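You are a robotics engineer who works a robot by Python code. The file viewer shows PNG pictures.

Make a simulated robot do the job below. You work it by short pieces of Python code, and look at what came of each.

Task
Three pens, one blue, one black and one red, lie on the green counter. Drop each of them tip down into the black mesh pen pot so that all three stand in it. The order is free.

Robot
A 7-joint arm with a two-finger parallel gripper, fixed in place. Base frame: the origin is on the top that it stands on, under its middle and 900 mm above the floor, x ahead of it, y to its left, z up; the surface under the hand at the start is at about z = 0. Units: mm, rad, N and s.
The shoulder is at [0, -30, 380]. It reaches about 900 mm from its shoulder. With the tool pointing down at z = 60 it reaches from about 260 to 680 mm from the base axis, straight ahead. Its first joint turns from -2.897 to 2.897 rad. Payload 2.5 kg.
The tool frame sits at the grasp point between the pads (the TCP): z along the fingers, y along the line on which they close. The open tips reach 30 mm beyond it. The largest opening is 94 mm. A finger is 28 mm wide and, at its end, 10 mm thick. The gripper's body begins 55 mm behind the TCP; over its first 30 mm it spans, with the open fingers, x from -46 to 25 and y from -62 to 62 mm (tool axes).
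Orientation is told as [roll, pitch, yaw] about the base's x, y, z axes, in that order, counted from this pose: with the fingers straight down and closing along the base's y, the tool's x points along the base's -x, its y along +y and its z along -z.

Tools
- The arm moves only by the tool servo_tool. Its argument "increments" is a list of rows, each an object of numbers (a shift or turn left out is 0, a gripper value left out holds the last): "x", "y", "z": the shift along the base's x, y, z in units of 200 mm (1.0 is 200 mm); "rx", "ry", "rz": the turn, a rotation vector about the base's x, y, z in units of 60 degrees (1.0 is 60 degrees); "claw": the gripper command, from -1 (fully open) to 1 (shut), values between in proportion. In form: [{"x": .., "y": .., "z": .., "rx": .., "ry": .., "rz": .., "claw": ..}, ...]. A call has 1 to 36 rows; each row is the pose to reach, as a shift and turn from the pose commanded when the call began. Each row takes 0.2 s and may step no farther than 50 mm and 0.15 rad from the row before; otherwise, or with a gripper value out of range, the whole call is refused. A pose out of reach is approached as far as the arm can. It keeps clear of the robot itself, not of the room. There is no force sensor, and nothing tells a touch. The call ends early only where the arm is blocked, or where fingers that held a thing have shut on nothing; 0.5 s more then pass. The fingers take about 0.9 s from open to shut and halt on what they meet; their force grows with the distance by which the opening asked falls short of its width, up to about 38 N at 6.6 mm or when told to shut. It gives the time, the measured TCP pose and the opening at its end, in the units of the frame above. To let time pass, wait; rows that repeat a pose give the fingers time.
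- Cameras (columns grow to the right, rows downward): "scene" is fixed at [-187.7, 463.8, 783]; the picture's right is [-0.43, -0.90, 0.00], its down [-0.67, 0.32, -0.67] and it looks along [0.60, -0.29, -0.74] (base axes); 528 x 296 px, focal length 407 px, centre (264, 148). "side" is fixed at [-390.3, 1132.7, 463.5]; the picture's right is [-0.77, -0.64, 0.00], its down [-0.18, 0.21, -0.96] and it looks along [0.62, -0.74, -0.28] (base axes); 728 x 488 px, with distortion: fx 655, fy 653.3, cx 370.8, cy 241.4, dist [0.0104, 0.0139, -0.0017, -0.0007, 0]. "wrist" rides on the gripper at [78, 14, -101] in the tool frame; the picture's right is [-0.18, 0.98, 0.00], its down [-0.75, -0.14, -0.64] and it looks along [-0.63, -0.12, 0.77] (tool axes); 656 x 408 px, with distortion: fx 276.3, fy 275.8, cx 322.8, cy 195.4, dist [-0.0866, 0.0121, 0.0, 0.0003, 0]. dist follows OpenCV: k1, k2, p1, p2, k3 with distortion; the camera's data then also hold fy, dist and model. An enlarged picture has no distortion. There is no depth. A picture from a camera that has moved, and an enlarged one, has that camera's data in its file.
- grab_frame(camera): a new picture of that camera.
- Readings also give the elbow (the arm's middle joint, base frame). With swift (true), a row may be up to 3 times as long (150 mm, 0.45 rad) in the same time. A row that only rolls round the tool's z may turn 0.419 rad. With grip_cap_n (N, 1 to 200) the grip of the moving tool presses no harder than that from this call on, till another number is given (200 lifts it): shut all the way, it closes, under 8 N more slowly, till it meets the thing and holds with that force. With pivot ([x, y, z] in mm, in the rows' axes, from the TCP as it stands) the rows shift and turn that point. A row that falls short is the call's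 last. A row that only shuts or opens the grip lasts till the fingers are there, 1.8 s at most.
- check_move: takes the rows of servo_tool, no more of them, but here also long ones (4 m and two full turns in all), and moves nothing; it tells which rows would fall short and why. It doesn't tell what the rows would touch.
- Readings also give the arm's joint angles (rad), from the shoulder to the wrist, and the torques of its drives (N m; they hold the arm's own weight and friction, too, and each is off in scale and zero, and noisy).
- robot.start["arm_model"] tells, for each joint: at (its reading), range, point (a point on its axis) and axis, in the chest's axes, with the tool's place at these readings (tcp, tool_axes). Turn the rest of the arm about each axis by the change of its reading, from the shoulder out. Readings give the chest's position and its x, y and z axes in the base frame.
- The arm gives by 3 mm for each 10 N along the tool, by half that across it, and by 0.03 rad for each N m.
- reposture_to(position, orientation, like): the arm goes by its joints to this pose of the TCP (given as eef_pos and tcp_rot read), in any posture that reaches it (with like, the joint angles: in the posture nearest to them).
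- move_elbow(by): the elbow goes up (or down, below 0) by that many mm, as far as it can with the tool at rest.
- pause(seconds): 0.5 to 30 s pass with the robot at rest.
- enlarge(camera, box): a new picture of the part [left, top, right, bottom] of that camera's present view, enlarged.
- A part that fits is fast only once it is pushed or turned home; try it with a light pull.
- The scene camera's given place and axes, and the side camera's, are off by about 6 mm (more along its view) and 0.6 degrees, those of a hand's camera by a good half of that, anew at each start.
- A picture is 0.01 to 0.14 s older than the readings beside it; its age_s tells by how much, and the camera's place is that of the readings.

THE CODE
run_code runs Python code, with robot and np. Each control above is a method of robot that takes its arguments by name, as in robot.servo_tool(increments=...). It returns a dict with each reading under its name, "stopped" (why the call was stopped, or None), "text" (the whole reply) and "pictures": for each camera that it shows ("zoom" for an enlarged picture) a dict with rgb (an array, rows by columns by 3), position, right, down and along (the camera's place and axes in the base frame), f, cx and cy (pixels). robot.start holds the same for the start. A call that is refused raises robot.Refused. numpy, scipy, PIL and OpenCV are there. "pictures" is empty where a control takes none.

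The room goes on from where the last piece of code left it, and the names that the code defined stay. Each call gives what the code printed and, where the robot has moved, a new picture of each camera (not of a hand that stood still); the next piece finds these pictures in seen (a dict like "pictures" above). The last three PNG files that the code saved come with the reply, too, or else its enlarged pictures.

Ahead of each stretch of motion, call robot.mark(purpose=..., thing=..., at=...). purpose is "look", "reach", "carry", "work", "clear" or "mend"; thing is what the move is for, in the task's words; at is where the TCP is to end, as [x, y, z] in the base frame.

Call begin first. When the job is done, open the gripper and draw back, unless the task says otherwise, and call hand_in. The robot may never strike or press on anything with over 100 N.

Request:
begin()

```text
The code runs in /workdir/runs/start0.
time: 0.0
eef_pos: [358.9, 216.3, 287.9]
tcp_rot: [0.001, 0.0, 0.0]
grip_width: 93.9
joint angles: [-0.604, 0.415, 0.0, 1.955, 0.0, 0.77, 0.602]
joint torques: [0.1, -11.34, -0.21, -7.09, -0.01, 0.02, 0.07]
elbow: [153.0, 71.4, 701.3]
chest position: [-1.7, 0.2, 380.7]
chest axes: [[1.0, 0.0, 0.0], [0.0, 1.0, 0.0], [0.0, 0.0, 1.0]]
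at 0 s; pictures: scene, wrist, side
```

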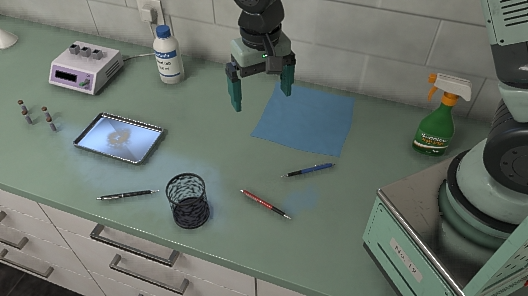

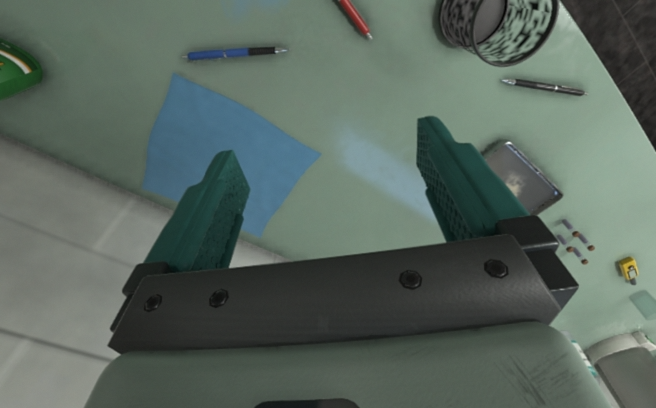

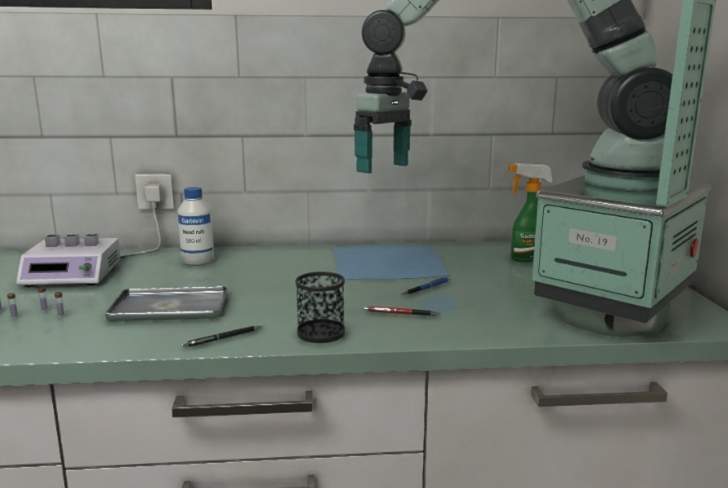

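```python
import json
from PIL import Image
st=robot.start
print(st.keys())
for k,v in st.items():
    if k not in('pictures',): print(k, v)
for k,p in st['pictures'].items():
    print(k,{a:b for a,b in p.items() if a!='rgb'})
r=robot.enlarge(camera='scene',box=[270,150,350,190]);z1=r['pictures']['zoom'];print({a:b for a,b in z1.items() if a!='rgb'},z1['rgb'].shape)
r=robot.enlarge(camera='scene',box=[225,178,305,230]);z2=r['pictures']['zoom']
r=robot.enlarge(camera='scene',box=[88,175,168,215]);z3=r['pictures']['zoom']
```

```text
dict_keys(['stopped', 'text', 'time', 'eef_pos', 'tcp_rot', 'grip_width', 'joint angles', 'joint torques', 'elbow', 'chest position', 'chest axes', 'pictures', 'arm_model'])
stopped None
text time: 0.0
eef_pos: [358.9, 216.3, 287.9]
tcp_rot: [0.001, 0.0, 0.0]
grip_width: 93.9
joint angles: [-0.604, 0.415, 0.0, 1.955, 0.0, 0.77, 0.602]
joint torques: [0.1, -11.34, -0.21, -7.09, -0.01, 0.02, 0.07]
elbow: [153.0, 71.4, 701.3]
chest position: [-1.7, 0.2, 380.7]
chest axes: [[1.0, 0.0, 0.0], [0.0, 1.0, 0.0], [0.0, 0.0, 1.0]]
time 0.0
eef_pos [358.9, 216.3, 287.9]
tcp_rot [0.001, 0.0, 0.0]
grip_width 93.9
joint angles [-0.604, 0.415, 0.0, 1.955, 0.0, 0.77, 0.602]
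joint torques [0.1, -11.34, -0.21, -7.09, -0.01, 0.02, 0.07]
elbow [153.0, 71.4, 701.3]
chest position [-1.7, 0.2, 380.7]
chest axes [[1.0, 0.0, 0.0], [0.0, 1.0, 0.0], [0.0, 0.0, 1.0]]
arm_model {'at': [-0.60319, 0.41591, -0.0007, 1.95529, 0.00035, 0.77021, 0.60231], 'range': [[-2.86234, 2.86234], [-1.46608, 2.05949], [-2.56563, 2.56563], [0.03491, 2.56563], [-2.86234, 2.86234], [-2.00713, 2.00713], [-3.00197, 3.00197]], 'point': [[0.0, -30.0, -110.0], [0.0, -30.0, 0.0], [36.5, -4.9, 100.4], [149.8, 73.1, 319.5], [231.4, 129.2, 271.0], [357.9, 216.2, 112.7], [357.9, 216.2, 42.7]], 'axis': [[0.0, 0.0, -1.0], [-0.5672, 0.8236, 0.0], [0.3328, 0.2292, 0.9147], [-0.5667, 0.8239, -0.0003], [0.5738, 0.3945, -0.7177], [-0.5665, 0.824, 0.0], [0.0, 0.0, -1.0]], 'slides': [False, False, False, False, False, False, False], 'tcp': [357.9, 216.2, -92.3], 'tool_axes': [[-1.0, 0.0, 0.0], [0.0, 1.0, 0.0], [0.0, 0.0, -1.0]]}
scene {'position': array([-187.7,  463.8,  783. ]), 'right': array([-0.4281, -0.9037,  0.    ]), 'down': array([-0.6728,  0.3187, -0.6677]), 'along': array([ 0.6034, -0.2859, -0.7444]), 'f': 406.6, 'cx': 264.0, 'cy': 148.0, 'age_s': 0.1}
wrist {'position': array([279.3, 230.9, 388.6]), 'right': array([0.182 , 0.9833, 0.0013]), 'down': array([ 0.7543, -0.1404,  0.6413]), 'along': array([ 0.6309, -0.1158, -0.7672]), 'f': 276.3, 'cx': 322.8, 'cy': 195.4, 'fy': 275.8, 'dist': array([-0.0866,  0.0121,  0.    ,  0.0003,  0.    ]), 'model': 'radial', 'age_s': 0.023}
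side {'position': array([-390.3, 1132.7,  463.5]), 'right': array([-0.7664, -0.6423,  0.    ]), 'down': array([-0.1772,  0.2115, -0.9612]), 'along': array([ 0.6174, -0.7367, -0.2759]), 'f': 655.0, 'cx': 370.8, 'cy': 241.4, 'fy': 653.3, 'dist': array([ 0.0104,  0.0139, -0.0017, -0.0007,  0.    ]), 'model': 'radial', 'age_s': 0.119}
{'position': array([-187.7,  463.8,  783. ]), 'right': array([-0.4281, -0.9037,  0.    ]), 'down': array([-0.6728,  0.3187, -0.6677]), 'along': array([ 0.6034, -0.2859, -0.7444]), 'f': 2683.7, 'cx': -39.6, 'cy': 2.8, 'age_s': 0.1} (296, 528, 3)
at 0 s; pictures: 002_zoom.png, 003_zoom.png, 004_zoom.png
```

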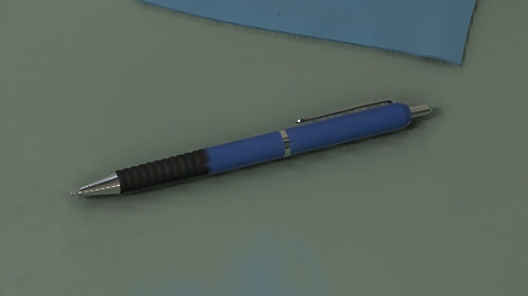

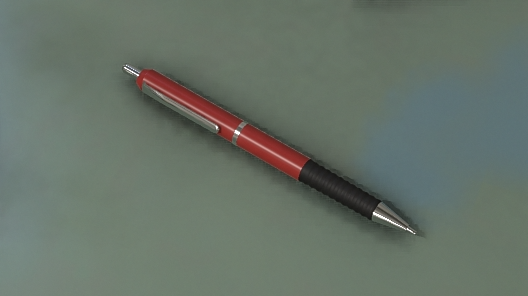

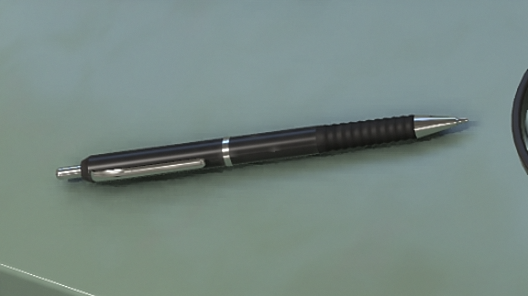

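```python
for z in (z1,z2,z3): print({a:b for a,b in z.items() if a in('f','cx','cy')})
r=robot.enlarge(camera='side',box=[350,260,470,340]);s1=r['pictures']['zoom']
r=robot.enlarge(camera='side',box=[165,300,285,380]);s2=r['pictures']['zoom']
r=robot.enlarge(camera='side',box=[260,265,380,345]);s3=r['pictures']['zoom']
for z in (s1,s2,s3): print({a:b for a,b in z.items() if a!='rgb'})
```

```text
{'f': 2683.7, 'cx': -39.6, 'cy': 2.8}
{'f': 2314.6, 'cx': 258.3, 'cy': -170.8}
{'f': 2683.7, 'cx': 1161.6, 'cy': -162.2}
{'position': array([-390.3, 1132.7,  463.5]), 'right': array([-0.7664, -0.6423,  0.    ]), 'down': array([-0.1772,  0.2115, -0.9612]), 'along': array([ 0.6174, -0.7367, -0.2759]), 'f': 3961.1, 'cx': 126.7, 'cy': -113.1, 'age_s': 0.119}
{'position': array([-390.3, 1132.7,  463.5]), 'right': array([-0.7664, -0.6423,  0.    ]), 'down': array([-0.1772,  0.2115, -0.9612]), 'along': array([ 0.6174, -0.7367, -0.2759]), 'f': 3965.1, 'cx': 1245.2, 'cy': -356.0, 'age_s': 0.119}
{'position': array([-390.3, 1132.7,  463.5]), 'right': array([-0.7664, -0.6423,  0.    ]), 'down': array([-0.1772,  0.2115, -0.9612]), 'along': array([ 0.6174, -0.7367, -0.2759]), 'f': 3961.1, 'cx': 670.9, 'cy': -143.1, 'age_s': 0.119}
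at 0 s; pictures: 005_zoom.png, 006_zoom.png, 007_zoom.png
```

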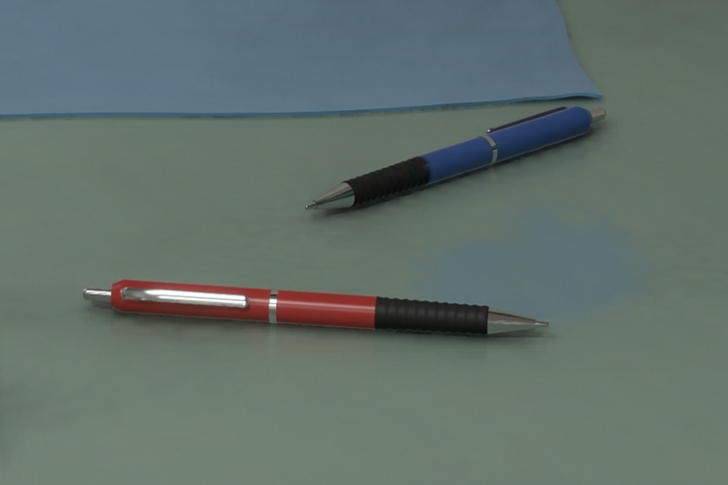

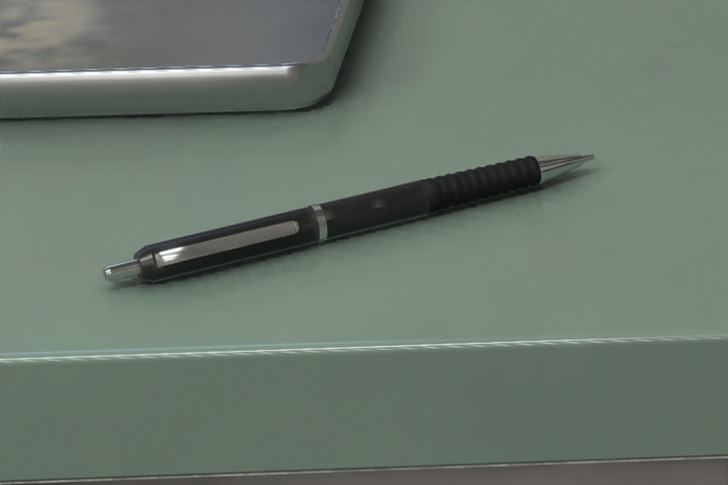

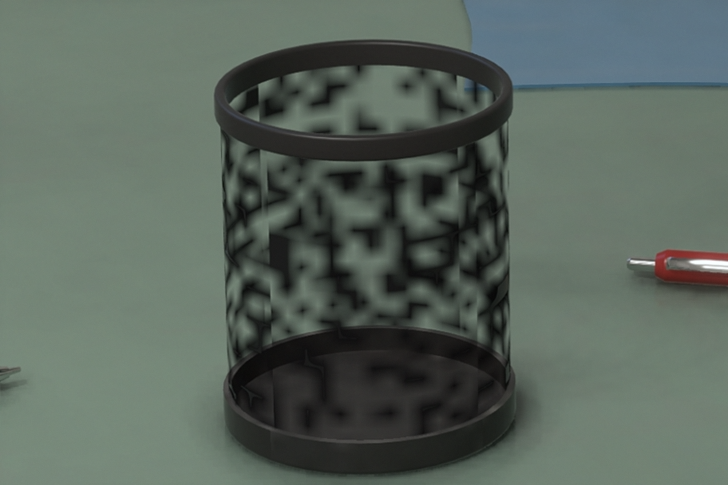

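```python
r=robot.enlarge(camera='scene',box=[135,168,245,232]);z4=r['pictures']['zoom']
r=robot.enlarge(camera='wrist',box=[170,0,390,137]);w1=r['pictures']['zoom']
r=robot.enlarge(camera='wrist',box=[420,0,600,112]);w2=r['pictures']['zoom']
for z in (z4,w1,w2): print({a:b for a,b in z.items() if a!='rgb'})
```

```text
{'position': array([-187.7,  463.8,  783. ]), 'right': array([-0.4281, -0.9037,  0.    ]), 'down': array([-0.6728,  0.3187, -0.6677]), 'along': array([ 0.6034, -0.2859, -0.7444]), 'f': 1880.6, 'cx': 606.2, 'cy': -92.5, 'age_s': 0.1}
{'position': array([279.3, 230.9, 388.6]), 'right': array([0.182 , 0.9833, 0.0013]), 'down': array([ 0.7543, -0.1404,  0.6413]), 'along': array([ 0.6309, -0.1158, -0.7672]), 'f': 749.1, 'cx': 455.1, 'cy': 571.1, 'age_s': 0.023}
{'position': array([279.3, 230.9, 388.6]), 'right': array([0.182 , 0.9833, 0.0013]), 'down': array([ 0.7543, -0.1404,  0.6413]), 'along': array([ 0.6309, -0.1158, -0.7672]), 'f': 824.3, 'cx': -290.8, 'cy': 665.4, 'age_s': 0.023}
at 0 s; pictures: 008_zoom.png, 009_zoom.png, 010_zoom.png
```

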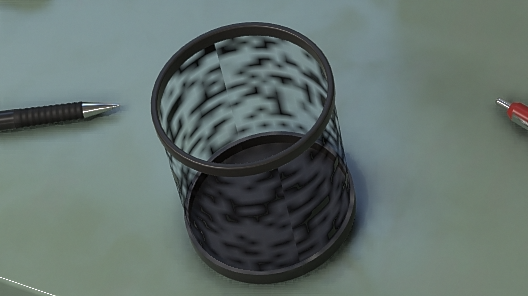

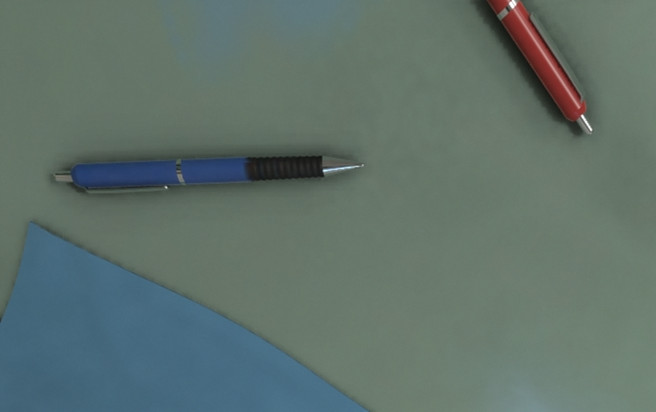

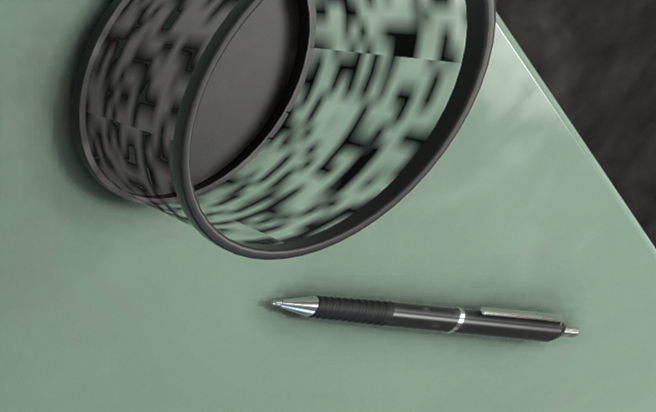

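```python
def ray(c,u,v):
    d=c['along']+c['right']*(u-c['cx'])/c['f']+c['down']*(v-c['cy'])/c.get('fy',c['f'])
    return np.array(c['position']),d/np.linalg.norm(d)
def onz(c,u,v,z):
    o,d=ray(c,u,v);return o+d*(z-o[2])/d[2]
def tri(obs):
    A=np.zeros((3,3));b=np.zeros(3);R=[]
    for c,u,v in obs:
        o,d=ray(c,u,v);M=np.eye(3)-np.outer(d,d);A+=M;b+=M@o;R.append((o,M))
    p=np.linalg.solve(A,b);return p,[round(float(np.linalg.norm(M@(p-o))),1) for o,M in R]
def proj(c,p):
    q=np.array(p)-c['position'];z=q@c['along']
    return np.array([c['cx']+c['f']*(q@c['right'])/z,c['cy']+c.get('fy',c['f'])*(q@c['down'])/z])
np.set_printoptions(precision=3,suppress=True)
O={'blue_tip':[(z1,70,194),(s1,306,207),(w1,365,165)],
'blue_end':[(z1,431,108),(s1,606,113),(w1,53,177)],
'blue_ring':[(z1,285,143),(s1,490,149),(w1,180,172)],
'red_tip':[(z2,417,234),(s1,549,324)],
'red_end':[(z2,124,67),(s1,83,294),(w1,590,132)],
'red_ring':[(z2,239,133),(s1,273,306),(w1,508,9)],
'blk_tip':[(z3,469,120),(s2,594,157),(w2,270,303)],
'blk_end':[(z3,56,174),(s2,104,274),(w2,579,332)],
'blk_ring':[(z3,226,152),(s2,320,223),(w2,460,320)]}
for k,o in O.items():
    print(k,*tri(o),[onz(*x,6)[:2] for x in o])
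```

```text
blue_tip [342.339 172.45    8.272] [4.2, 3.0, 6.9] [array([340.114, 169.372]), array([345.153, 163.961]), array([347.958, 176.7  ])]
blue_end [321.872  28.703   5.16 ] [2.8, 4.2, 6.4] [array([318.443,  28.323]), array([321.402,  22.929]), array([326.505,  33.678])]
blue_ring [329.861  87.992   6.9  ] [3.2, 4.2, 6.9] [array([327.26 ,  86.353]), array([331.164,  79.422]), array([335.238,  92.218])]
red_tip [223.661 201.281   8.363] [0.8, 0.8] [array([224.073, 200.229]), array([227.905, 196.254])]
red_end [348.516 274.79    8.715] [4.0, 1.8, 5.7] [array([346.66 , 271.966]), array([351.645, 268.368]), array([353.46 , 278.964])]
red_ring [298.629 245.186   7.985] [3.4, 2.5, 5.7] [array([296.653, 242.912]), array([300.732, 238.482]), array([303.13, 248.98])]
blk_tip [427.109 448.161  10.397] [4.6, 1.0, 5.5] [array([425.742, 445.521]), array([433.058, 442.494]), array([433.724, 455.329])]
blk_end [465.027 584.8    11.766] [4.8, 1.1, 5.1] [array([464.905, 582.334]), array([474.086, 579.549]), array([472.56 , 596.091])]
blk_ring [447.891 528.92   12.98 ] [4.6, 2.1, 6.5] [array([448.842, 526.581]), array([456.378, 521.674]), array([457.006, 540.998])]
at 0 s; pictures: none, as the robot has not moved
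```

```python
r=robot.enlarge(camera='scene',box=[208,55,318,117]);z5=r['pictures']['zoom']
r=robot.enlarge(camera='side',box=[325,100,445,180]);s4=r['pictures']['zoom']
r=robot.enlarge(camera='side',box=[250,0,530,188]);s5=r['pictures']['zoom']
```

```text
at 0 s; pictures: 011_zoom.png, 012_zoom.png, 013_zoom.png
```

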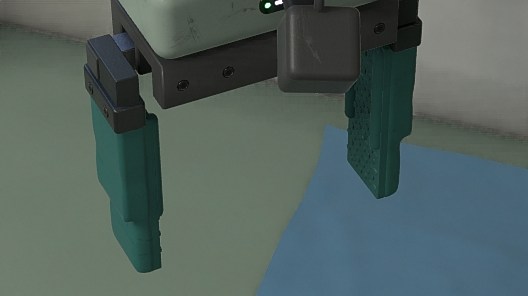

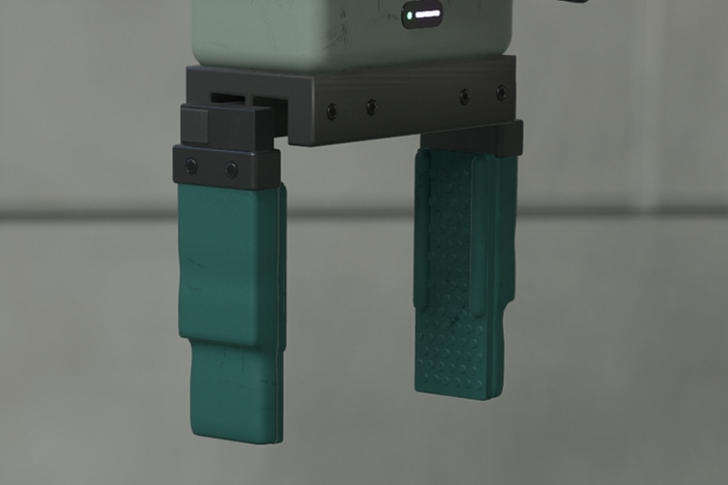

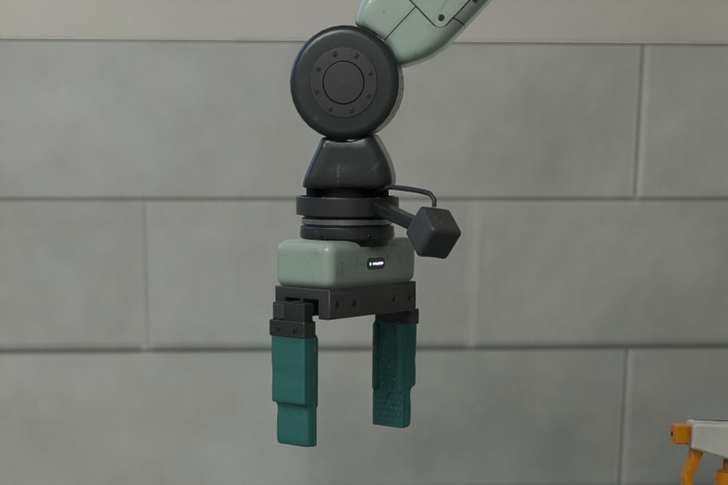

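```python
r=robot.enlarge(camera='wrist',box=[100,135,330,278]);w3=r['pictures']['zoom']
r=robot.enlarge(camera='wrist',box=[350,105,580,248]);w4=r['pictures']['zoom']
```

```text
at 0 s; pictures: 014_zoom.png, 015_zoom.png
```

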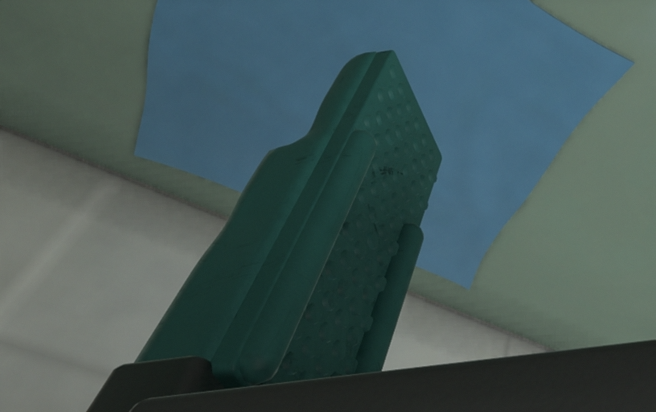

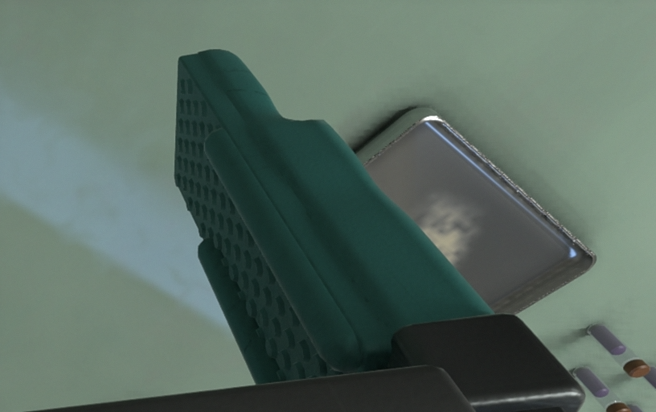

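```python
from scipy.spatial.transform import Rotation as Rot
from scipy.optimize import least_squares
R0=np.diag([-1.,1,-1])
def toolR(rpy): return Rot.from_euler('xyz',rpy).as_matrix()@R0
def tag(c,name,rd):
    c['name']=name;c['P']=np.array(rd['eef_pos'],float);c['R']=toolR(rd['tcp_rot']);return c
for c in (z1,z2,z3,z4,z5): tag(c,'scene',st)
for c in (s1,s2,s3,s4,s5): tag(c,'side',st)
for c in (w1,w2,w3,w4): tag(c,'wrist',st)
print('wrist in tool',w1['R'].T@(w1['position']-w1['P']))
O['cloth1']=[(z1,461,65),(s1,603,96),(w1,31,221)]
K=[((14,-47,30),w3,393,50),((14,-47,30),s4,485,401),((14,-47,30),z5,377,198),
((-14,-47,30),w3,441,155),((-14,-47,30),s4,415,392),((-14,-47,30),z5,348,160),
((14,47,30),w4,179,57),((14,47,30),s4,283,441),((14,47,30),z5,161,267),((-14,47,30),w4,175,180)]
for p,c,u,v in K: print(c['name'],p,proj(c,c['P']+c['R']@np.array(p)),(u,v))
CN=['scene','side','wrist']
def corr(c,x):
    i=CN.index(c['name']);e=x[6*i:6*i+6]
    A=np.array([c['right'],c['down'],c['along']]).T
    A2=A@Rot.from_rotvec(e[3:]).as_matrix()
    d={k:v for k,v in c.items() if k!='rgb'};d['position']=c['position']+A@e[:3];d['right'],d['down'],d['along']=A2.T
    return d
def bundle(verbose=True):
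    keys=list(O)
    def res(x):
        r=[]
        for i in range(3):
            s=1 if i<2 else .55
            r+=list(x[6*i:6*i+3]/(np.array([3.5,3.5,6])*s))+list(x[6*i+3:6*i+6]/(0.007*s))
        zp,dx,dy,dz=x[18:22]
        r+=[(zp-6)/3,dx/1,dy/2,dz/0.7]
        for j,k in enumerate(keys):
            p=x[22+3*j:25+3*j]
            for c,u,v in O[k]:
                cc=corr(c,x);dist=np.linalg.norm(p-cc['position'])
                r+=list((proj(cc,p)-[u,v])/cc['f']*dist/0.6)
            if k[:3] in('blu','red','blk'): r.append((p[2]-zp)/0.5)
        for p,c,u,v in K:
            p=np.array(p,float);p=p+[np.sign(p[0])*dx,np.sign(p[1])*dy,dz]
            pw=c['P']+c['R']@p;cc=corr(c,x);dist=np.linalg.norm(pw-cc['position'])
            r+=list((proj(cc,pw)-[u,v])/cc['f']*dist/0.6)
        return np.array(r)
    x0=np.concatenate([np.zeros(18),[6,0,0,0]]+[tri(O[k])[0] for k in keys])
    s=least_squares(res,x0,x_scale='jac');x=s.x
    cov=np.linalg.inv(s.jac.T@s.jac);sd=np.sqrt(np.diag(cov))
    pts={k:x[22+3*j:25+3*j] for j,k in enumerate(keys)}
    if verbose:
        print('cost',s.cost,len(s.fun),np.abs(s.fun).max());print(x[:18].reshape(3,6),x[18:22],sd[18:22])
        for j,k in enumerate(keys): print(k,pts[k],sd[22+3*j:25+3*j])
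    return x,pts
X,PT=bundle()
```

```text
wrist in tool [  79.6     14.701 -100.685]
wrist (14, -47, 30) [394.612  45.986] (393, 50)
side (14, -47, 30) [457.597 414.328] (485, 401)
scene (14, -47, 30) [361.679 196.511] (377, 198)
wrist (-14, -47, 30) [442.849 153.11 ] (441, 155)
side (-14, -47, 30) [386.19 404.6 ] (415, 392)
scene (-14, -47, 30) [331.14  156.689] (348, 160)
wrist (14, 47, 30) [155.972  58.133] (179, 57)
side (14, 47, 30) [260.031 455.921] (283, 441)
scene (14, 47, 30) [150.634 263.261] (161, 267)
wrist (-14, 47, 30) [153.681 178.198] (175, 180)
cost 19.597436369815423 109 2.010509824762223
[[-0.935  1.372  1.541  0.004 -0.006 -0.001]
 [ 0.407  1.687  0.555 -0.002 -0.006 -0.004]
 [-0.68  -0.248  4.543  0.005 -0.007 -0.001]] [ 4.138 -0.412  0.993 -0.398] [1.3   0.241 0.332 0.653]
blue_tip [347.658 173.263   4.195] [0.851 0.768 1.349]
blue_end [326.059  31.118   4.039] [0.876 1.245 1.361]
blue_ring [334.729  89.37    4.209] [0.853 1.016 1.357]
red_tip [230.91  203.654   4.155] [1.    0.918 1.346]
red_end [353.869 275.664   3.909] [0.895 0.683 1.338]
red_ring [303.554 245.997   4.005] [0.872 0.671 1.331]
blk_tip [433.69  450.03    3.663] [1.181 1.096 1.341]
blk_end [472.073 587.956   4.032] [1.47  1.584 1.36 ]
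blk_ring [455.175 531.955   4.987] [1.34  1.379 1.345]
cloth1 [342.263   8.055   0.196] [0.949 1.441 1.571]
at 0 s; pictures: none, as the robot has not moved
```

```python
a,b=corr(z4,X),corr(s3,X)
rim,e=tri([(a,243.5,96),(b,363.5,90)]);print(rim,e)
bot,e=tri([(a,270,204),(b,370,386)]);print(bot,e)
print('outer dia',299/b['f']*((rim-b['position'])@b['along']))
for n in('blue','red','blk'):
    t=PT[n+'_tip']-PT[n+'_end'];print(n,np.linalg.norm(t),t/np.linalg.norm(t),np.degrees(np.arctan2(t[1],t[0])),np.linalg.norm(PT[n+'_ring']-PT[n+'_end']))
c=corr(s1,X);print('pen dia',33/c['f']*((PT['red_ring']-c['position'])@c['along']))
am=st['arm_model'];q0=np.array(am['at']);RNG=np.array(am['range'])
def fk(q,full=False):
    R=np.eye(3);t=np.zeros(3);pts=[]
    for i in range(7):
        p=np.array(am['point'][i]);a=np.array(am['axis'][i]);a=a/np.linalg.norm(a)
        pts.append(R@p+t+[0,0,380])
        Ri=Rot.from_rotvec(a*(q[i]-q0[i])).as_matrix()
        t=t+R@(p-Ri@p);R=R@Ri
    P=R@np.array(am['tcp'])+t+[0,0,380]
    return (P,R@R0,np.array(pts)) if full else (P,R@R0)
def ik(P,R,q):
    q=np.array(q,float)
    def err(q):
        p,r=fk(q);return np.r_[(P-p)/300,Rot.from_matrix(R@r.T).as_rotvec()]
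    for it in range(100):
        e=err(q)
        if np.linalg.norm(e)<1e-4:break
        J=np.array([(e-err(q+1e-5*np.eye(7)[i]))/1e-5 for i in range(7)]).T
        d=J.T@np.linalg.solve(J@J.T+1e-3*np.eye(6),e);d*=min(1,.15/np.abs(d).max());q=np.clip(q+d,RNG[:,0],RNG[:,1])
    return q,np.linalg.norm(e)
sc=corr(tag(dict(st['pictures']['scene']),'scene',st),X)
for n,(u,v) in dict(tray1=(165,130),tray2=(141,165),tray3=(73,145),tray4=(102,114),bottle=(171,78),spray=(431,148),wall1=(200,62),wall2=(410,105),edge1=(0,187),edge2=(305,295)).items(): print(n,onz(sc,u,v,0))
```

```text
[341.374 400.77   96.415] [0.6, 0.6]
[341.518 400.683   8.086] [0.5, 0.5]
outer dia 82.45475790190933
blue 143.77667366748184 [0.15  0.989 0.001] 81.36009745968829 58.894405131148005
red 142.4939713100937 [-0.863 -0.505  0.002] -149.64480268283438 58.410265872328594
blk 143.16747447757584 [-0.268 -0.963 -0.003] -105.55138174562767 58.5023221384495
pen dia 10.062045731819712
tray1 [627.343 381.527   0.   ]
tray2 [533.153 469.784   0.   ]
tray3 [676.565 614.394   0.   ]
tray4 [764.65  524.208   0.   ]
bottle [838.353 302.818   0.   ]
spray [ 269.25  -222.698    0.   ]
wall1 [878.045 195.314   0.   ]
wall2 [ 425.457 -280.058    0.   ]
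edge1 [609.491 791.436   0.   ]
edge2 [ 69.294 259.296   0.   ]
at 0 s; pictures: none, as the robot has not moved
```

```python
POT=np.array([341.4,400.7]);Z=np.array([0,0,1.])
hc,e=tri([(corr(s5,X),434,232),(corr(z5,X),319,48)]);print('housing',R0.T@(hc-st['eef_pos']),e)
CP=np.array([358.2,216.3,287.8]);CR=R0.copy()
def unit(v): v=np.array(v,float);return v/np.linalg.norm(v)
def grasp_pose(tip,end,s,a,side=1,clear=1.0,zt=0.):
    """s: mm from the tip; a: fingers lean toward the tip (deg); side=+1 camera on the tip side"""
    t=np.array(tip-end);t[2]=0;t=unit(t);a=np.radians(a)
    z=-Z*np.cos(a)+t*np.sin(a);x=side*(t*np.cos(a)+Z*np.sin(a));R=np.array([x,np.cross(z,x),z]).T
    corner=np.array([-side*np.sign(a)*13.8,0,30.])
    h=5.2-clear;aa=abs(a);mid=np.sign(a)*(min(h/np.tan(aa),27)-h*np.tan(aa))/2
    g=np.array(tip)-t*s;g[2]=zt+5.2
    cw=g-t*mid;cw[2]=zt+clear
    P=cw-R@corner
    return P,R,R.T@(g-P),R.T@t
def row(P,R,claw=None):
    d=(P-CP)/200;r=Rot.from_matrix(R@CR.T).as_rotvec()/np.radians(60)
    o=dict(zip(('x','y','z','rx','ry','rz'),map(float,np.r_[d,r])))
    if claw is not None:o['claw']=float(claw)
    return o
for s_ in(70,78):
  for a in(-8,-10,-12,-15,-18):
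    P,R,g,t=grasp_pose(PT['blk_tip'],PT['blk_end'],s_,a)
    q,e=ik(P,R,q0)
    h=P+R@(R0.T@(hc-st['eef_pos']))
    print(s_,a,P,q,round(e,4),'cam',h,np.linalg.norm(h[:2]-POT).round(1))
    print('   ',robot.check_move(increments=[row(P+60*Z,R),row(P,R)])['text'])
```

```text
housing [  85.325   16.115 -113.596] [0.1, 0.1]
70 -8 [451.461 513.889  32.629] [-0.826  1.685  0.348  0.216 -0.305  1.123 -0.419] 0.0056 cam [409.044 421.577 133.244] 70.8
    every row is in reach
70 -10 [451.61  514.424  32.941] [-0.787  1.598  0.356  0.42  -0.319  0.989 -0.391] 0.0001 cam [408.268 418.788 129.994] 69.3
    every row is in reach
70 -12 [451.875 515.374  33.214] [-0.762  1.552  0.366  0.533 -0.328  0.898 -0.378] 0.0 cam [407.642 416.536 126.587] 68.1
    every row is in reach
70 -15 [451.999 515.82   33.549] [-0.729  1.504  0.383  0.66  -0.342  0.782 -0.367] 0.0 cam [406.495 412.416 121.191] 66.1
    every row is in reach
70 -18 [451.94  515.611  33.796] [-0.698  1.47   0.403  0.761 -0.358  0.679 -0.359] 0.0 cam [405.248 407.935 115.465] 64.3
    every row is in reach
78 -8 [453.606 521.596  32.629] [-0.825  1.674  0.355  0.238 -0.315  1.108 -0.409] 0.0298 cam [411.189 429.284 133.244] 75.4
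    would fall short: row 2 (row 2: the arm is stretched; short by 40.0 mm and 0.0 rad; no clear posture reaches the last pose from here; it does with the tool turned by [0.506, -0.14, 0.0] rad about the base axes)
78 -10 [453.755 522.131  32.941] [-0.811  1.656  0.373  0.287 -0.323  1.056 -0.409] 0.0115 cam [410.413 426.495 129.994] 73.7
    would fall short: row 2 (row 2: the arm is stretched; short by 10.0 mm and 0.0 rad; no clear posture reaches the last pose from here; it does with the tool turned by [0.506, -0.14, 0.0] rad about the base axes)
78 -12 [454.019 523.081  33.214] [-0.796  1.629  0.374  0.354 -0.315  0.99  -0.408] 0.0001 cam [409.786 424.243 126.587] 72.3
    every row is in reach
78 -15 [454.144 523.527  33.549] [-0.751  1.548  0.388  0.556 -0.333  0.837 -0.383] 0.0 cam [408.64  420.123 121.191] 70.0
    every row is in reach
78 -18 [454.085 523.318  33.796] [-0.717  1.503  0.407  0.68  -0.35   0.721 -0.372] 0.0 cam [407.393 415.642 115.465] 67.7
    every row is in reach
at 0 s; pictures: scene, wrist, side
```

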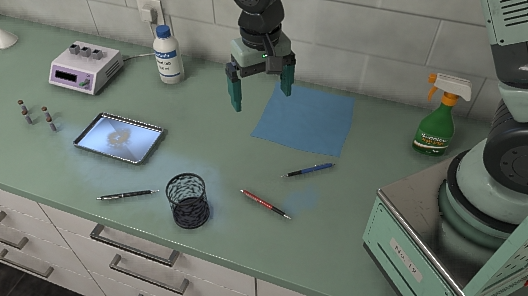

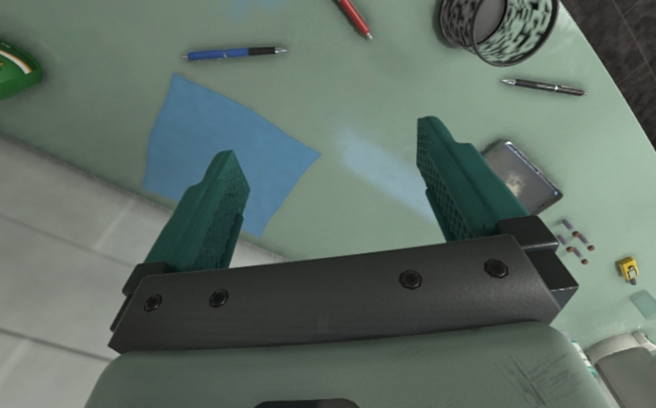

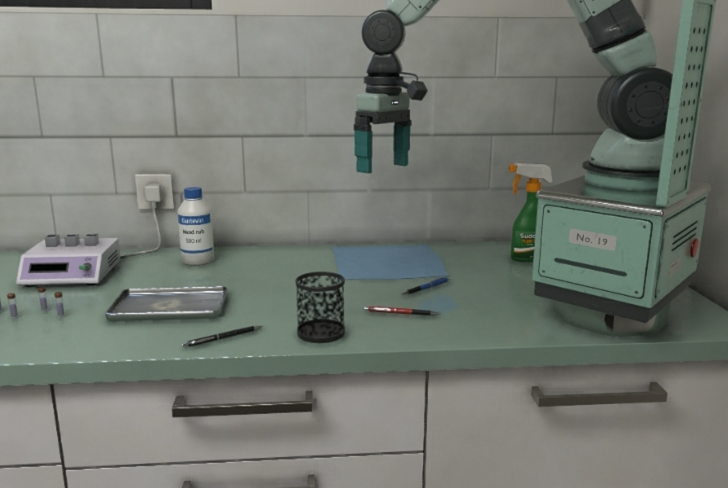

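```python
from scipy.special import comb
CLAW=-1.
def w2c(w): return 1-2*w/94.
def sm(u,a=0,b=1):
    u=np.clip((u-a)/(b-a),0,1);return u*u*(3-2*u)
def bez(pts,u):
    n=len(pts)-1;return sum(comb(n,i)*u**i*(1-u)**(n-i)*np.array(p,float) for i,p in enumerate(pts))
def slerp(Ra,Rb,u): return Rot.from_rotvec(u*Rot.from_matrix(Rb@Ra.T).as_rotvec()).as_matrix()@Ra
def ang(Ra,Rb): return Rot.from_matrix(Rb@Ra.T).magnitude()
def timed(f,vmax=40,wmax=0.135,ramp=2.5):
    us=np.linspace(0,1,601);ps=[f(u) for u in us]
    d=[max(np.linalg.norm(b[0]-a[0])/vmax,ang(a[1],b[1])/wmax,1e-9) for a,b in zip(ps,ps[1:])]
    S=np.r_[0,np.cumsum(d)]
    for n in range(2,80):
        k=np.arange(n);v=np.minimum(1,np.minimum(k+.7,n-k-.4)/ramp)
        if v.sum()>=S[-1]:break
    s=np.cumsum(v)/v.sum()*S[-1]
    return [f(u) for u in np.interp(s,S,us)]
def go(path,**kw):
    global CP,CR,CLAW,LAST
    r=robot.servo_tool(increments=[row(*p) for p in path],**kw)
    CP,CR,CLAW=np.array(path[-1][0]),path[-1][1],path[-1][2];LAST=r
    print(r['text']);print('stopped',r['stopped'],'err',np.array(r['eef_pos'])-CP,Rot.from_matrix(toolR(r['tcp_rot'])@CR.T).as_rotvec())
    return r
def chk(path,show=True):
    t=robot.check_move(increments=[row(*p) for p in path])['text'];print(len(path),'rows:',t);return 'every row is in reach' in t
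def zoom(cam,box): return tag(robot.enlarge(camera=cam,box=[int(round(b)) for b in box])['pictures']['zoom'],cam,LAST)
Pg,Rg,g,t=grasp_pose(PT['blk_tip'],PT['blk_end'],74,-13)
P0,Rs=CP.copy(),CR.copy();P1=Pg+45*Z
path=timed(lambda u:(bez([P0,P1+[-5,-20,140],P1],u),slerp(Rs,Rg,np.sin(min(u/0.92,1)*np.pi/2)),-1+(w2c(36)+1)*sm(u,0.05,.7)))
if chk(path):
    robot.mark(purpose='reach',thing='black pen',at=list(map(float,Pg)))
    go(path)
```

```text
14 rows: every row is in reach
time: 3.2
eef_pos: [453.7, 517.7, 78.9]
tcp_rot: [-0.003, -0.225, 1.294]
grip_width: 35.1
joint angles: [-0.75, 1.422, 0.337, 0.667, -0.288, 0.876, -0.361]
joint torques: [-0.39, -20.57, 1.74, -7.74, 0.12, -0.25, 0.16]
elbow: [261.8, 231.7, 398.7]
joints allow a turn about the tool's z of: [3.665, -2.793]
chest position: [-1.6, 0.3, 380.7]
chest axes: [[1.0, 0.0, 0.0], [0.0, 1.0, 0.0], [0.0, 0.0, 1.0]]
stopped None err [ 0.684 -1.777  0.565] [-0.003 -0.002 -0.006]
at 3 s; pictures: scene, wrist, side
```

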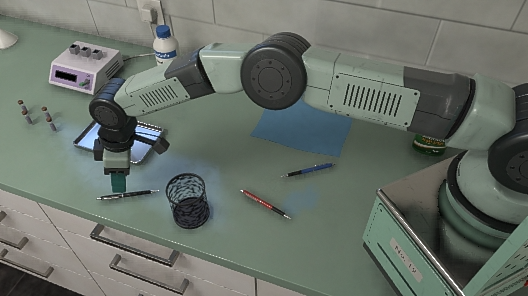

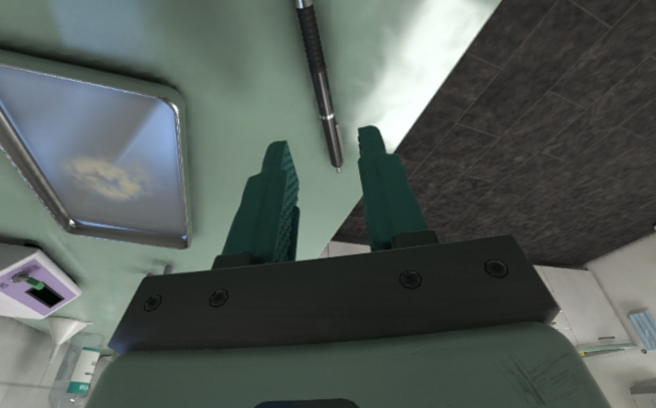

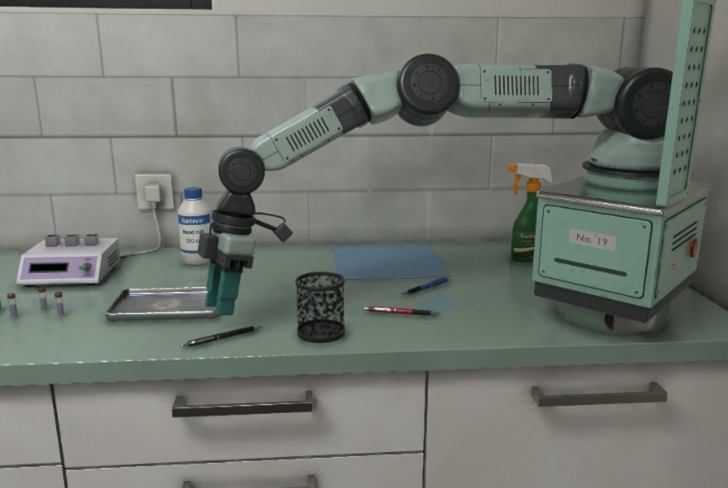

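```python
w5=zoom('wrist',[170,0,490,200]);s6=zoom('side',[160,270,280,350]);z6=zoom('scene',[78,155,168,205])
for c in(w5,s6,z6):
    cc=corr(c,X);print(c['name'],[proj(cc,PT[k]) for k in('blk_ring','blk_end','blk_tip')])
    for p in((13.6,18.5,30),(13.6,-18.5,30),(-13.6,18.5,30),(-13.6,-18.5,30)): print('  ',p,proj(cc,c['P']+c['R']@np.array(p)))
print('wrist in tool',w5['R'].T@(w5['position']-w5['P']),w5['R'].T@w5['along'],w1['R'].T@w1['along'])
```

```text
wrist [array([317.432, 243.275]), array([338.742, 355.66 ]), array([241.431, -85.384])]
   (13.6, 18.5, 30) [371.13  264.003]
   (13.6, -18.5, 30) [232.508 287.814]
   (-13.6, 18.5, 30) [381.779 350.395]
   (-13.6, -18.5, 30) [257.981 369.169]
side [array([346.18 , 404.588]), array([136.247, 456.976]), array([626.149, 338.792])]
   (13.6, 18.5, 30) [430.751 266.874]
   (13.6, -18.5, 30) [379.804 224.09 ]
   (-13.6, 18.5, 30) [336.008 266.796]
   (-13.6, -18.5, 30) [286.882 223.393]
scene [array([258.871, 239.97 ]), array([108.17, 259.25]), array([475.77 , 210.209])]
   (13.6, 18.5, 30) [282.815 202.799]
   (13.6, -18.5, 30) [288.859 127.018]
   (-13.6, 18.5, 30) [206.929 202.516]
   (-13.6, -18.5, 30) [215.024 126.146]
wrist in tool [  77.021   15.985 -100.361] [-0.633 -0.113  0.766] [-0.631 -0.117  0.767]
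at 3 s; pictures: 030_zoom.png, 031_zoom.png, 032_zoom.png
```

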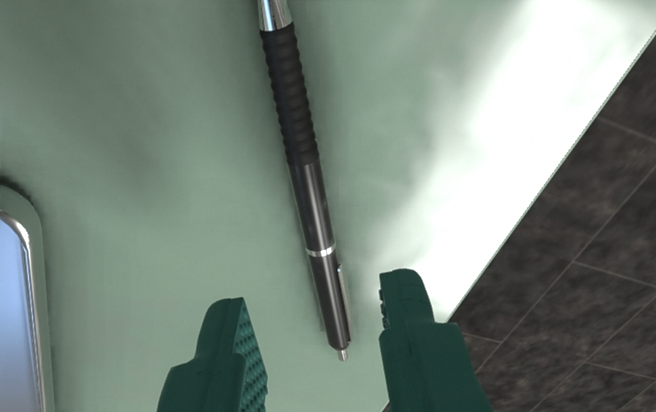

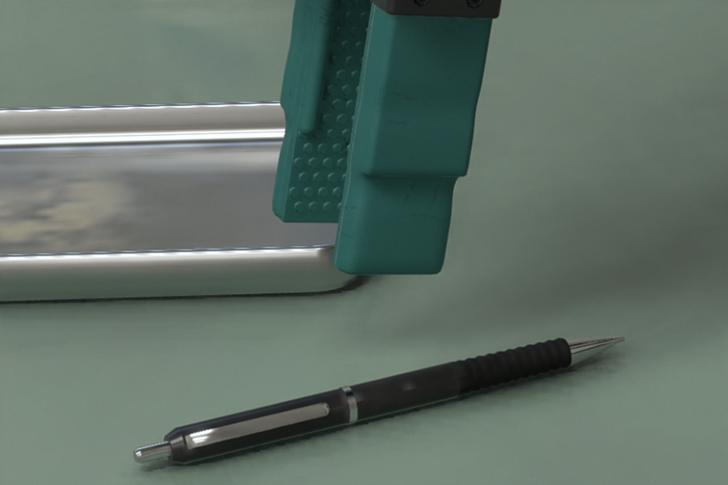

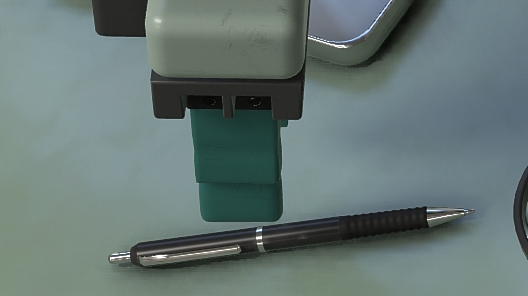

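```python
def axes(c): return np.array([c['right'],c['down'],c['along']]).T
MA=Rot.from_matrix([w1['R'].T@axes(w1),w5['R'].T@axes(w5)]).mean().as_matrix();MP=np.array([78.,14.3,-100.8])
def fixw(c):
    c['position']=c['P']+c['R']@MP;c['right'],c['down'],c['along']=(c['R']@MA).T;return c
for c in(w1,w2,w3,w4,w5):fixw(c)
O['blk_ring']+=[(w5,320.5,252)];O['blk_end']+=[(w5,343.5,360)]
K+=[((14,17.5,30),w5,380,274),((14,-17.5,30),w5,243,297),((-14,-17.5,30),s6,284,222),((-14,17.5,30),s6,335,266)]
def bundle(verbose=True):
    keys=list(O);views=sorted({tuple(c['P']) for k in keys for c,_,_ in O[k] if c['name']=='wrist'}|{tuple(k[1]['P']) for k in K})
    nv=len(views);b=22+6*nv
    def tp(c,x):
        e=x[22+6*views.index(tuple(c['P'])):][:6];return c['P']+e[:3],Rot.from_rotvec(e[3:]).as_matrix()@c['R']
    def cam(c,x):
        if c['name']=='wrist':
            d={k:v for k,v in c.items() if k!='rgb'};d['P'],d['R']=tp(c,x);c=fixw(d)
        return corr(c,x)
    def res(x):
        r=[]
        for i in range(3):
            s=1 if i<2 else .55
            r+=list(x[6*i:6*i+3]/(np.array([3.5,3.5,6])*s))+list(x[6*i+3:6*i+6]/(0.007*s))
        zp,dx,dy,dz=x[18:22];r+=[(zp-5.2)/3,dx/1,dy/2,dz/0.5]
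        r+=list(x[22:b]/np.tile([.8,.8,.8,.002,.002,.002],nv))
        for j,k in enumerate(keys):
            p=x[b+3*j:b+3+3*j]
            for c,u,v in O[k]:
                cc=cam(c,x);dist=np.linalg.norm(p-cc['position']);r+=list((proj(cc,p)-[u,v])/cc['f']*dist/0.6)
            if k[:3] in('blu','red','blk'): r.append((p[2]-zp)/0.5)
        for p,c,u,v in K:
            p=np.array(p,float);p=p+[np.sign(p[0])*dx,np.sign(p[1])*dy,dz];P,R=tp(c,x)
            pw=P+R@p;cc=cam(c,x);dist=np.linalg.norm(pw-cc['position']);r+=list((proj(cc,pw)-[u,v])/cc['f']*dist/0.5)
        return np.array(r)
    x0=np.concatenate([np.zeros(18),[5,0,0,0],np.zeros(6*nv)]+[tri(O[k])[0] for k in keys])
    s=least_squares(res,x0,x_scale='jac');x=s.x;sd=np.sqrt(np.diag(np.linalg.inv(s.jac.T@s.jac)))
    pts={k:x[b+3*j:b+3+3*j] for j,k in enumerate(keys)}
    print('cost',s.cost,len(s.fun),np.abs(s.fun).max());print(x[:18].reshape(3,6),x[18:22],sd[18:22]);print(x[22:b].reshape(-1,6))
    for j,k in enumerate(keys): print(k,pts[k],sd[b+3*j:b+3+3*j])
    return x,pts
X,PT=bundle()
Pg,Rg,g,t=grasp_pose(PT['blk_tip'],PT['blk_end'],74,-13);print(Pg,CP,g,t,ang(Rg,CR))
```

```text
cost 23.25512138674349 133 2.566389750526036
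[[-1.191  1.635  1.481  0.005 -0.005 -0.   ]
 [-0.215  2.069  1.093 -0.001 -0.006 -0.004]
 [-0.835 -1.848  3.495  0.005 -0.008 -0.001]] [ 4.138 -0.347  1.037 -0.229] [0.909 0.182 0.232 0.481]
[[ 0.219 -0.313  0.118 -0.001  0.001 -0.001]
 [-0.205  0.221  0.144 -0.     0.    -0.   ]]
blue_tip [347.718 172.864   4.199] [0.925 0.983 0.987]
blue_end [326.038  30.697   4.062] [1.09  1.372 1.008]
blue_ring [334.742  88.959   4.224] [1.017 1.195 1.   ]
red_tip [230.959 203.377   4.162] [1.028 1.08  0.988]
red_end [353.982 275.287   3.901] [0.833 0.805 0.969]
red_ring [303.639 245.647   4.001] [0.847 0.849 0.965]
blk_tip [433.898 449.63    3.65 ] [0.823 0.761 0.952]
blk_end [472.284 587.533   4.029] [0.883 0.915 0.942]
blk_ring [455.658 531.635   4.982] [0.825 0.825 0.94 ]
cloth1 [342.215   7.653   0.276] [1.17  1.535 1.285]
[453.229 519.076  33.335] [453.016 519.477  78.335] [ 4.465  0.    27.845] [ 0.974  0.    -0.225] 6.150048288255281e-05
at 3 s; pictures: none, as the robot has not moved
```

```python
Pg,Rg,g,t=grasp_pose(PT['blk_tip'],PT['blk_end'],74,-13,zt=-0.4)
P0=CP.copy()
path=[(P0+(Pg-P0)*u,Rg,c) for u,c in((.3,CLAW),(.68,CLAW),(.92,CLAW),(1,CLAW),(1,1.))]
go(path,grip_cap_n=20)
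s7=zoom('side',[165,280,285,360]);w6=zoom('wrist',[200,60,460,220])
```

```text
time: 5.8
eef_pos: [450.8, 518.7, 33.4]
tcp_rot: [-0.003, -0.226, 1.296]
grip_width: 0.3
joint angles: [-0.771, 1.553, 0.337, 0.531, -0.286, 0.878, -0.389]
joint torques: [0.86, -19.59, 2.26, -8.65, 0.21, -0.12, 0.02]
elbow: [252.8, 234.5, 348.9]
joints allow a turn about the tool's z of: [3.665, -2.793]
chest position: [-1.6, 0.3, 380.7]
chest axes: [[1.0, 0.0, 0.0], [0.0, 1.0, 0.0], [0.0, 0.0, 1.0]]
stopped None err [-2.429 -0.376  0.465] [-0.002 -0.003 -0.004]
at 6 s; pictures: scene, wrist, side, 034_zoom.png, 035_zoom.png
```

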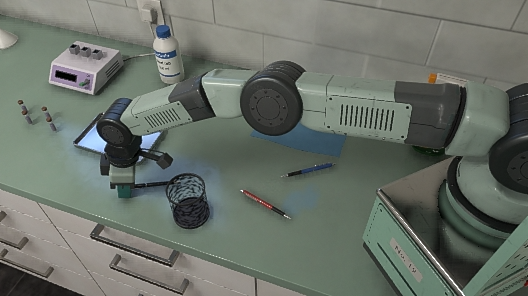

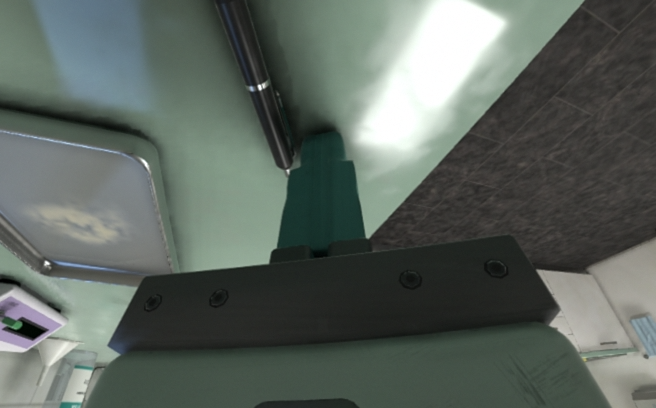

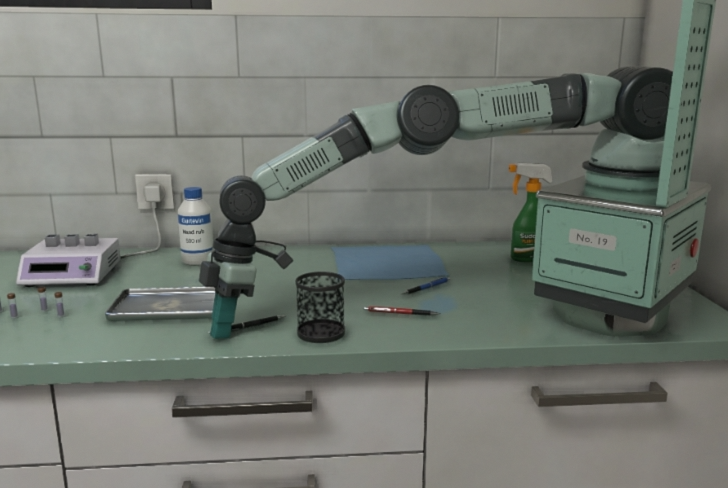

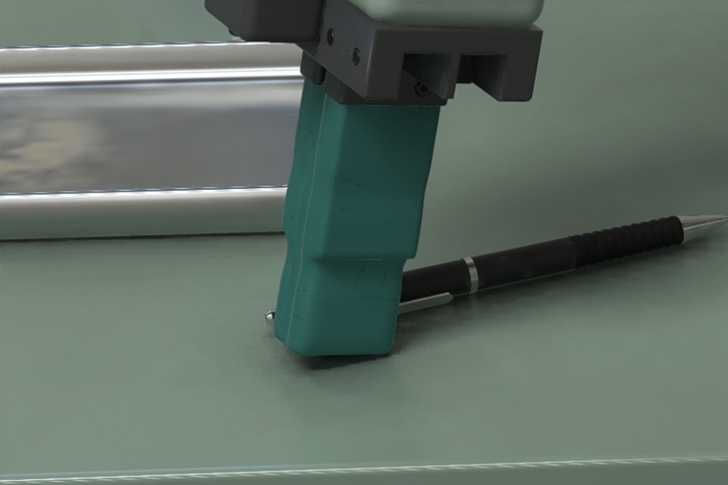

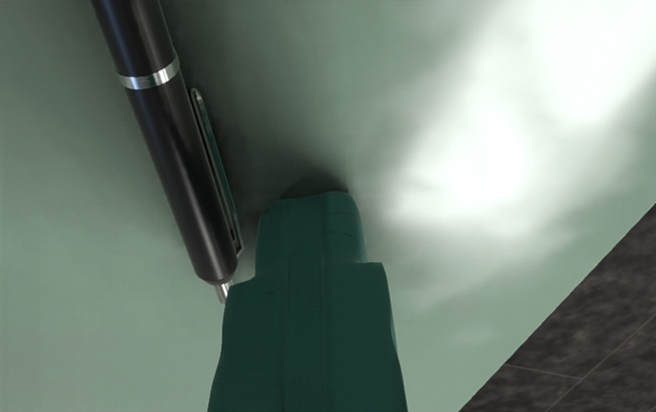

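```python
fixw(w6)
s8=zoom('side',[195,280,315,360]);z7=zoom('scene',[105,160,195,210])
a,b=corr(s7,X),corr(w6,X)
print('ring',tri([(a,470,274),(b,149,74)]),onz(a,470,274,4.6),onz(b,149,74,4.6))
print('end',tri([(a,267,318),(b,225,303)]),onz(a,267,318,4.2),onz(b,225,303,4.2))
for c in(s7,w6,s8,z7):
    cc=corr(c,X);print(c['name'])
    for p in((13.6,10,30),(13.6,-10,30),(-13.6,10,30),(-13.6,-10,30)): print('  ',p,proj(cc,c['P']+c['R']@np.array(p)),c['P']+c['R']@np.array(p))
d=np.abs(seen['side']['rgb'].astype(int)-st['pictures']['side']['rgb'].astype(int)).astype(np.uint8)
Image.fromarray(s8['rgb']).save('a.png');Image.fromarray(z7['rgb']).save('b.png');Image.fromarray(np.clip(d.astype(int)*3,0,255).astype(np.uint8)).save('c.png')
```

```text
ring (array([459.63 , 473.766,   5.248]), [0.5, 0.5]) [461.706 472.701   4.6  ] [459.445 473.656   4.6  ]
end (array([479.531, 529.667,   4.665]), [0.4, 0.4]) [481.225 528.806   4.2  ] [479.393 529.692   4.2  ]
side
   (13.6, 10, 30) [400.876 353.335] [439.491 515.109   1.086]
   (13.6, -10, 30) [373.222 328.2  ] [458.737 509.669   1.145]
   (-13.6, 10, 30) [307.665 355.37 ] [446.684 540.623   7.181]
   (-13.6, -10, 30) [280.966 329.84 ] [465.93  535.183   7.24 ]
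wrist
   (13.6, 10, 30) [353.269 189.63 ] [439.491 515.109   1.086]
   (13.6, -10, 30) [258.922 205.617] [458.737 509.669   1.145]
   (-13.6, 10, 30) [370.106 295.647] [446.684 540.623   7.181]
   (-13.6, -10, 30) [285.715 308.263] [465.93  535.183   7.24 ]
side
   (13.6, 10, 30) [219.828 352.942] [439.491 515.109   1.086]
   (13.6, -10, 30) [192.202 327.832] [458.737 509.669   1.145]
   (-13.6, 10, 30) [126.711 354.975] [446.684 540.623   7.181]
   (-13.6, -10, 30) [100.039 329.471] [465.93  535.183   7.24 ]
scene
   (13.6, 10, 30) [153.3   231.623] [439.491 515.109   1.086]
   (13.6, -10, 30) [155.949 190.995] [458.737 509.669   1.145]
   (-13.6, 10, 30) [ 80.626 231.895] [446.684 540.623   7.181]
   (-13.6, -10, 30) [ 84.305 190.949] [465.93  535.183   7.24 ]
at 6 s; pictures: a.png, b.png, c.png
```

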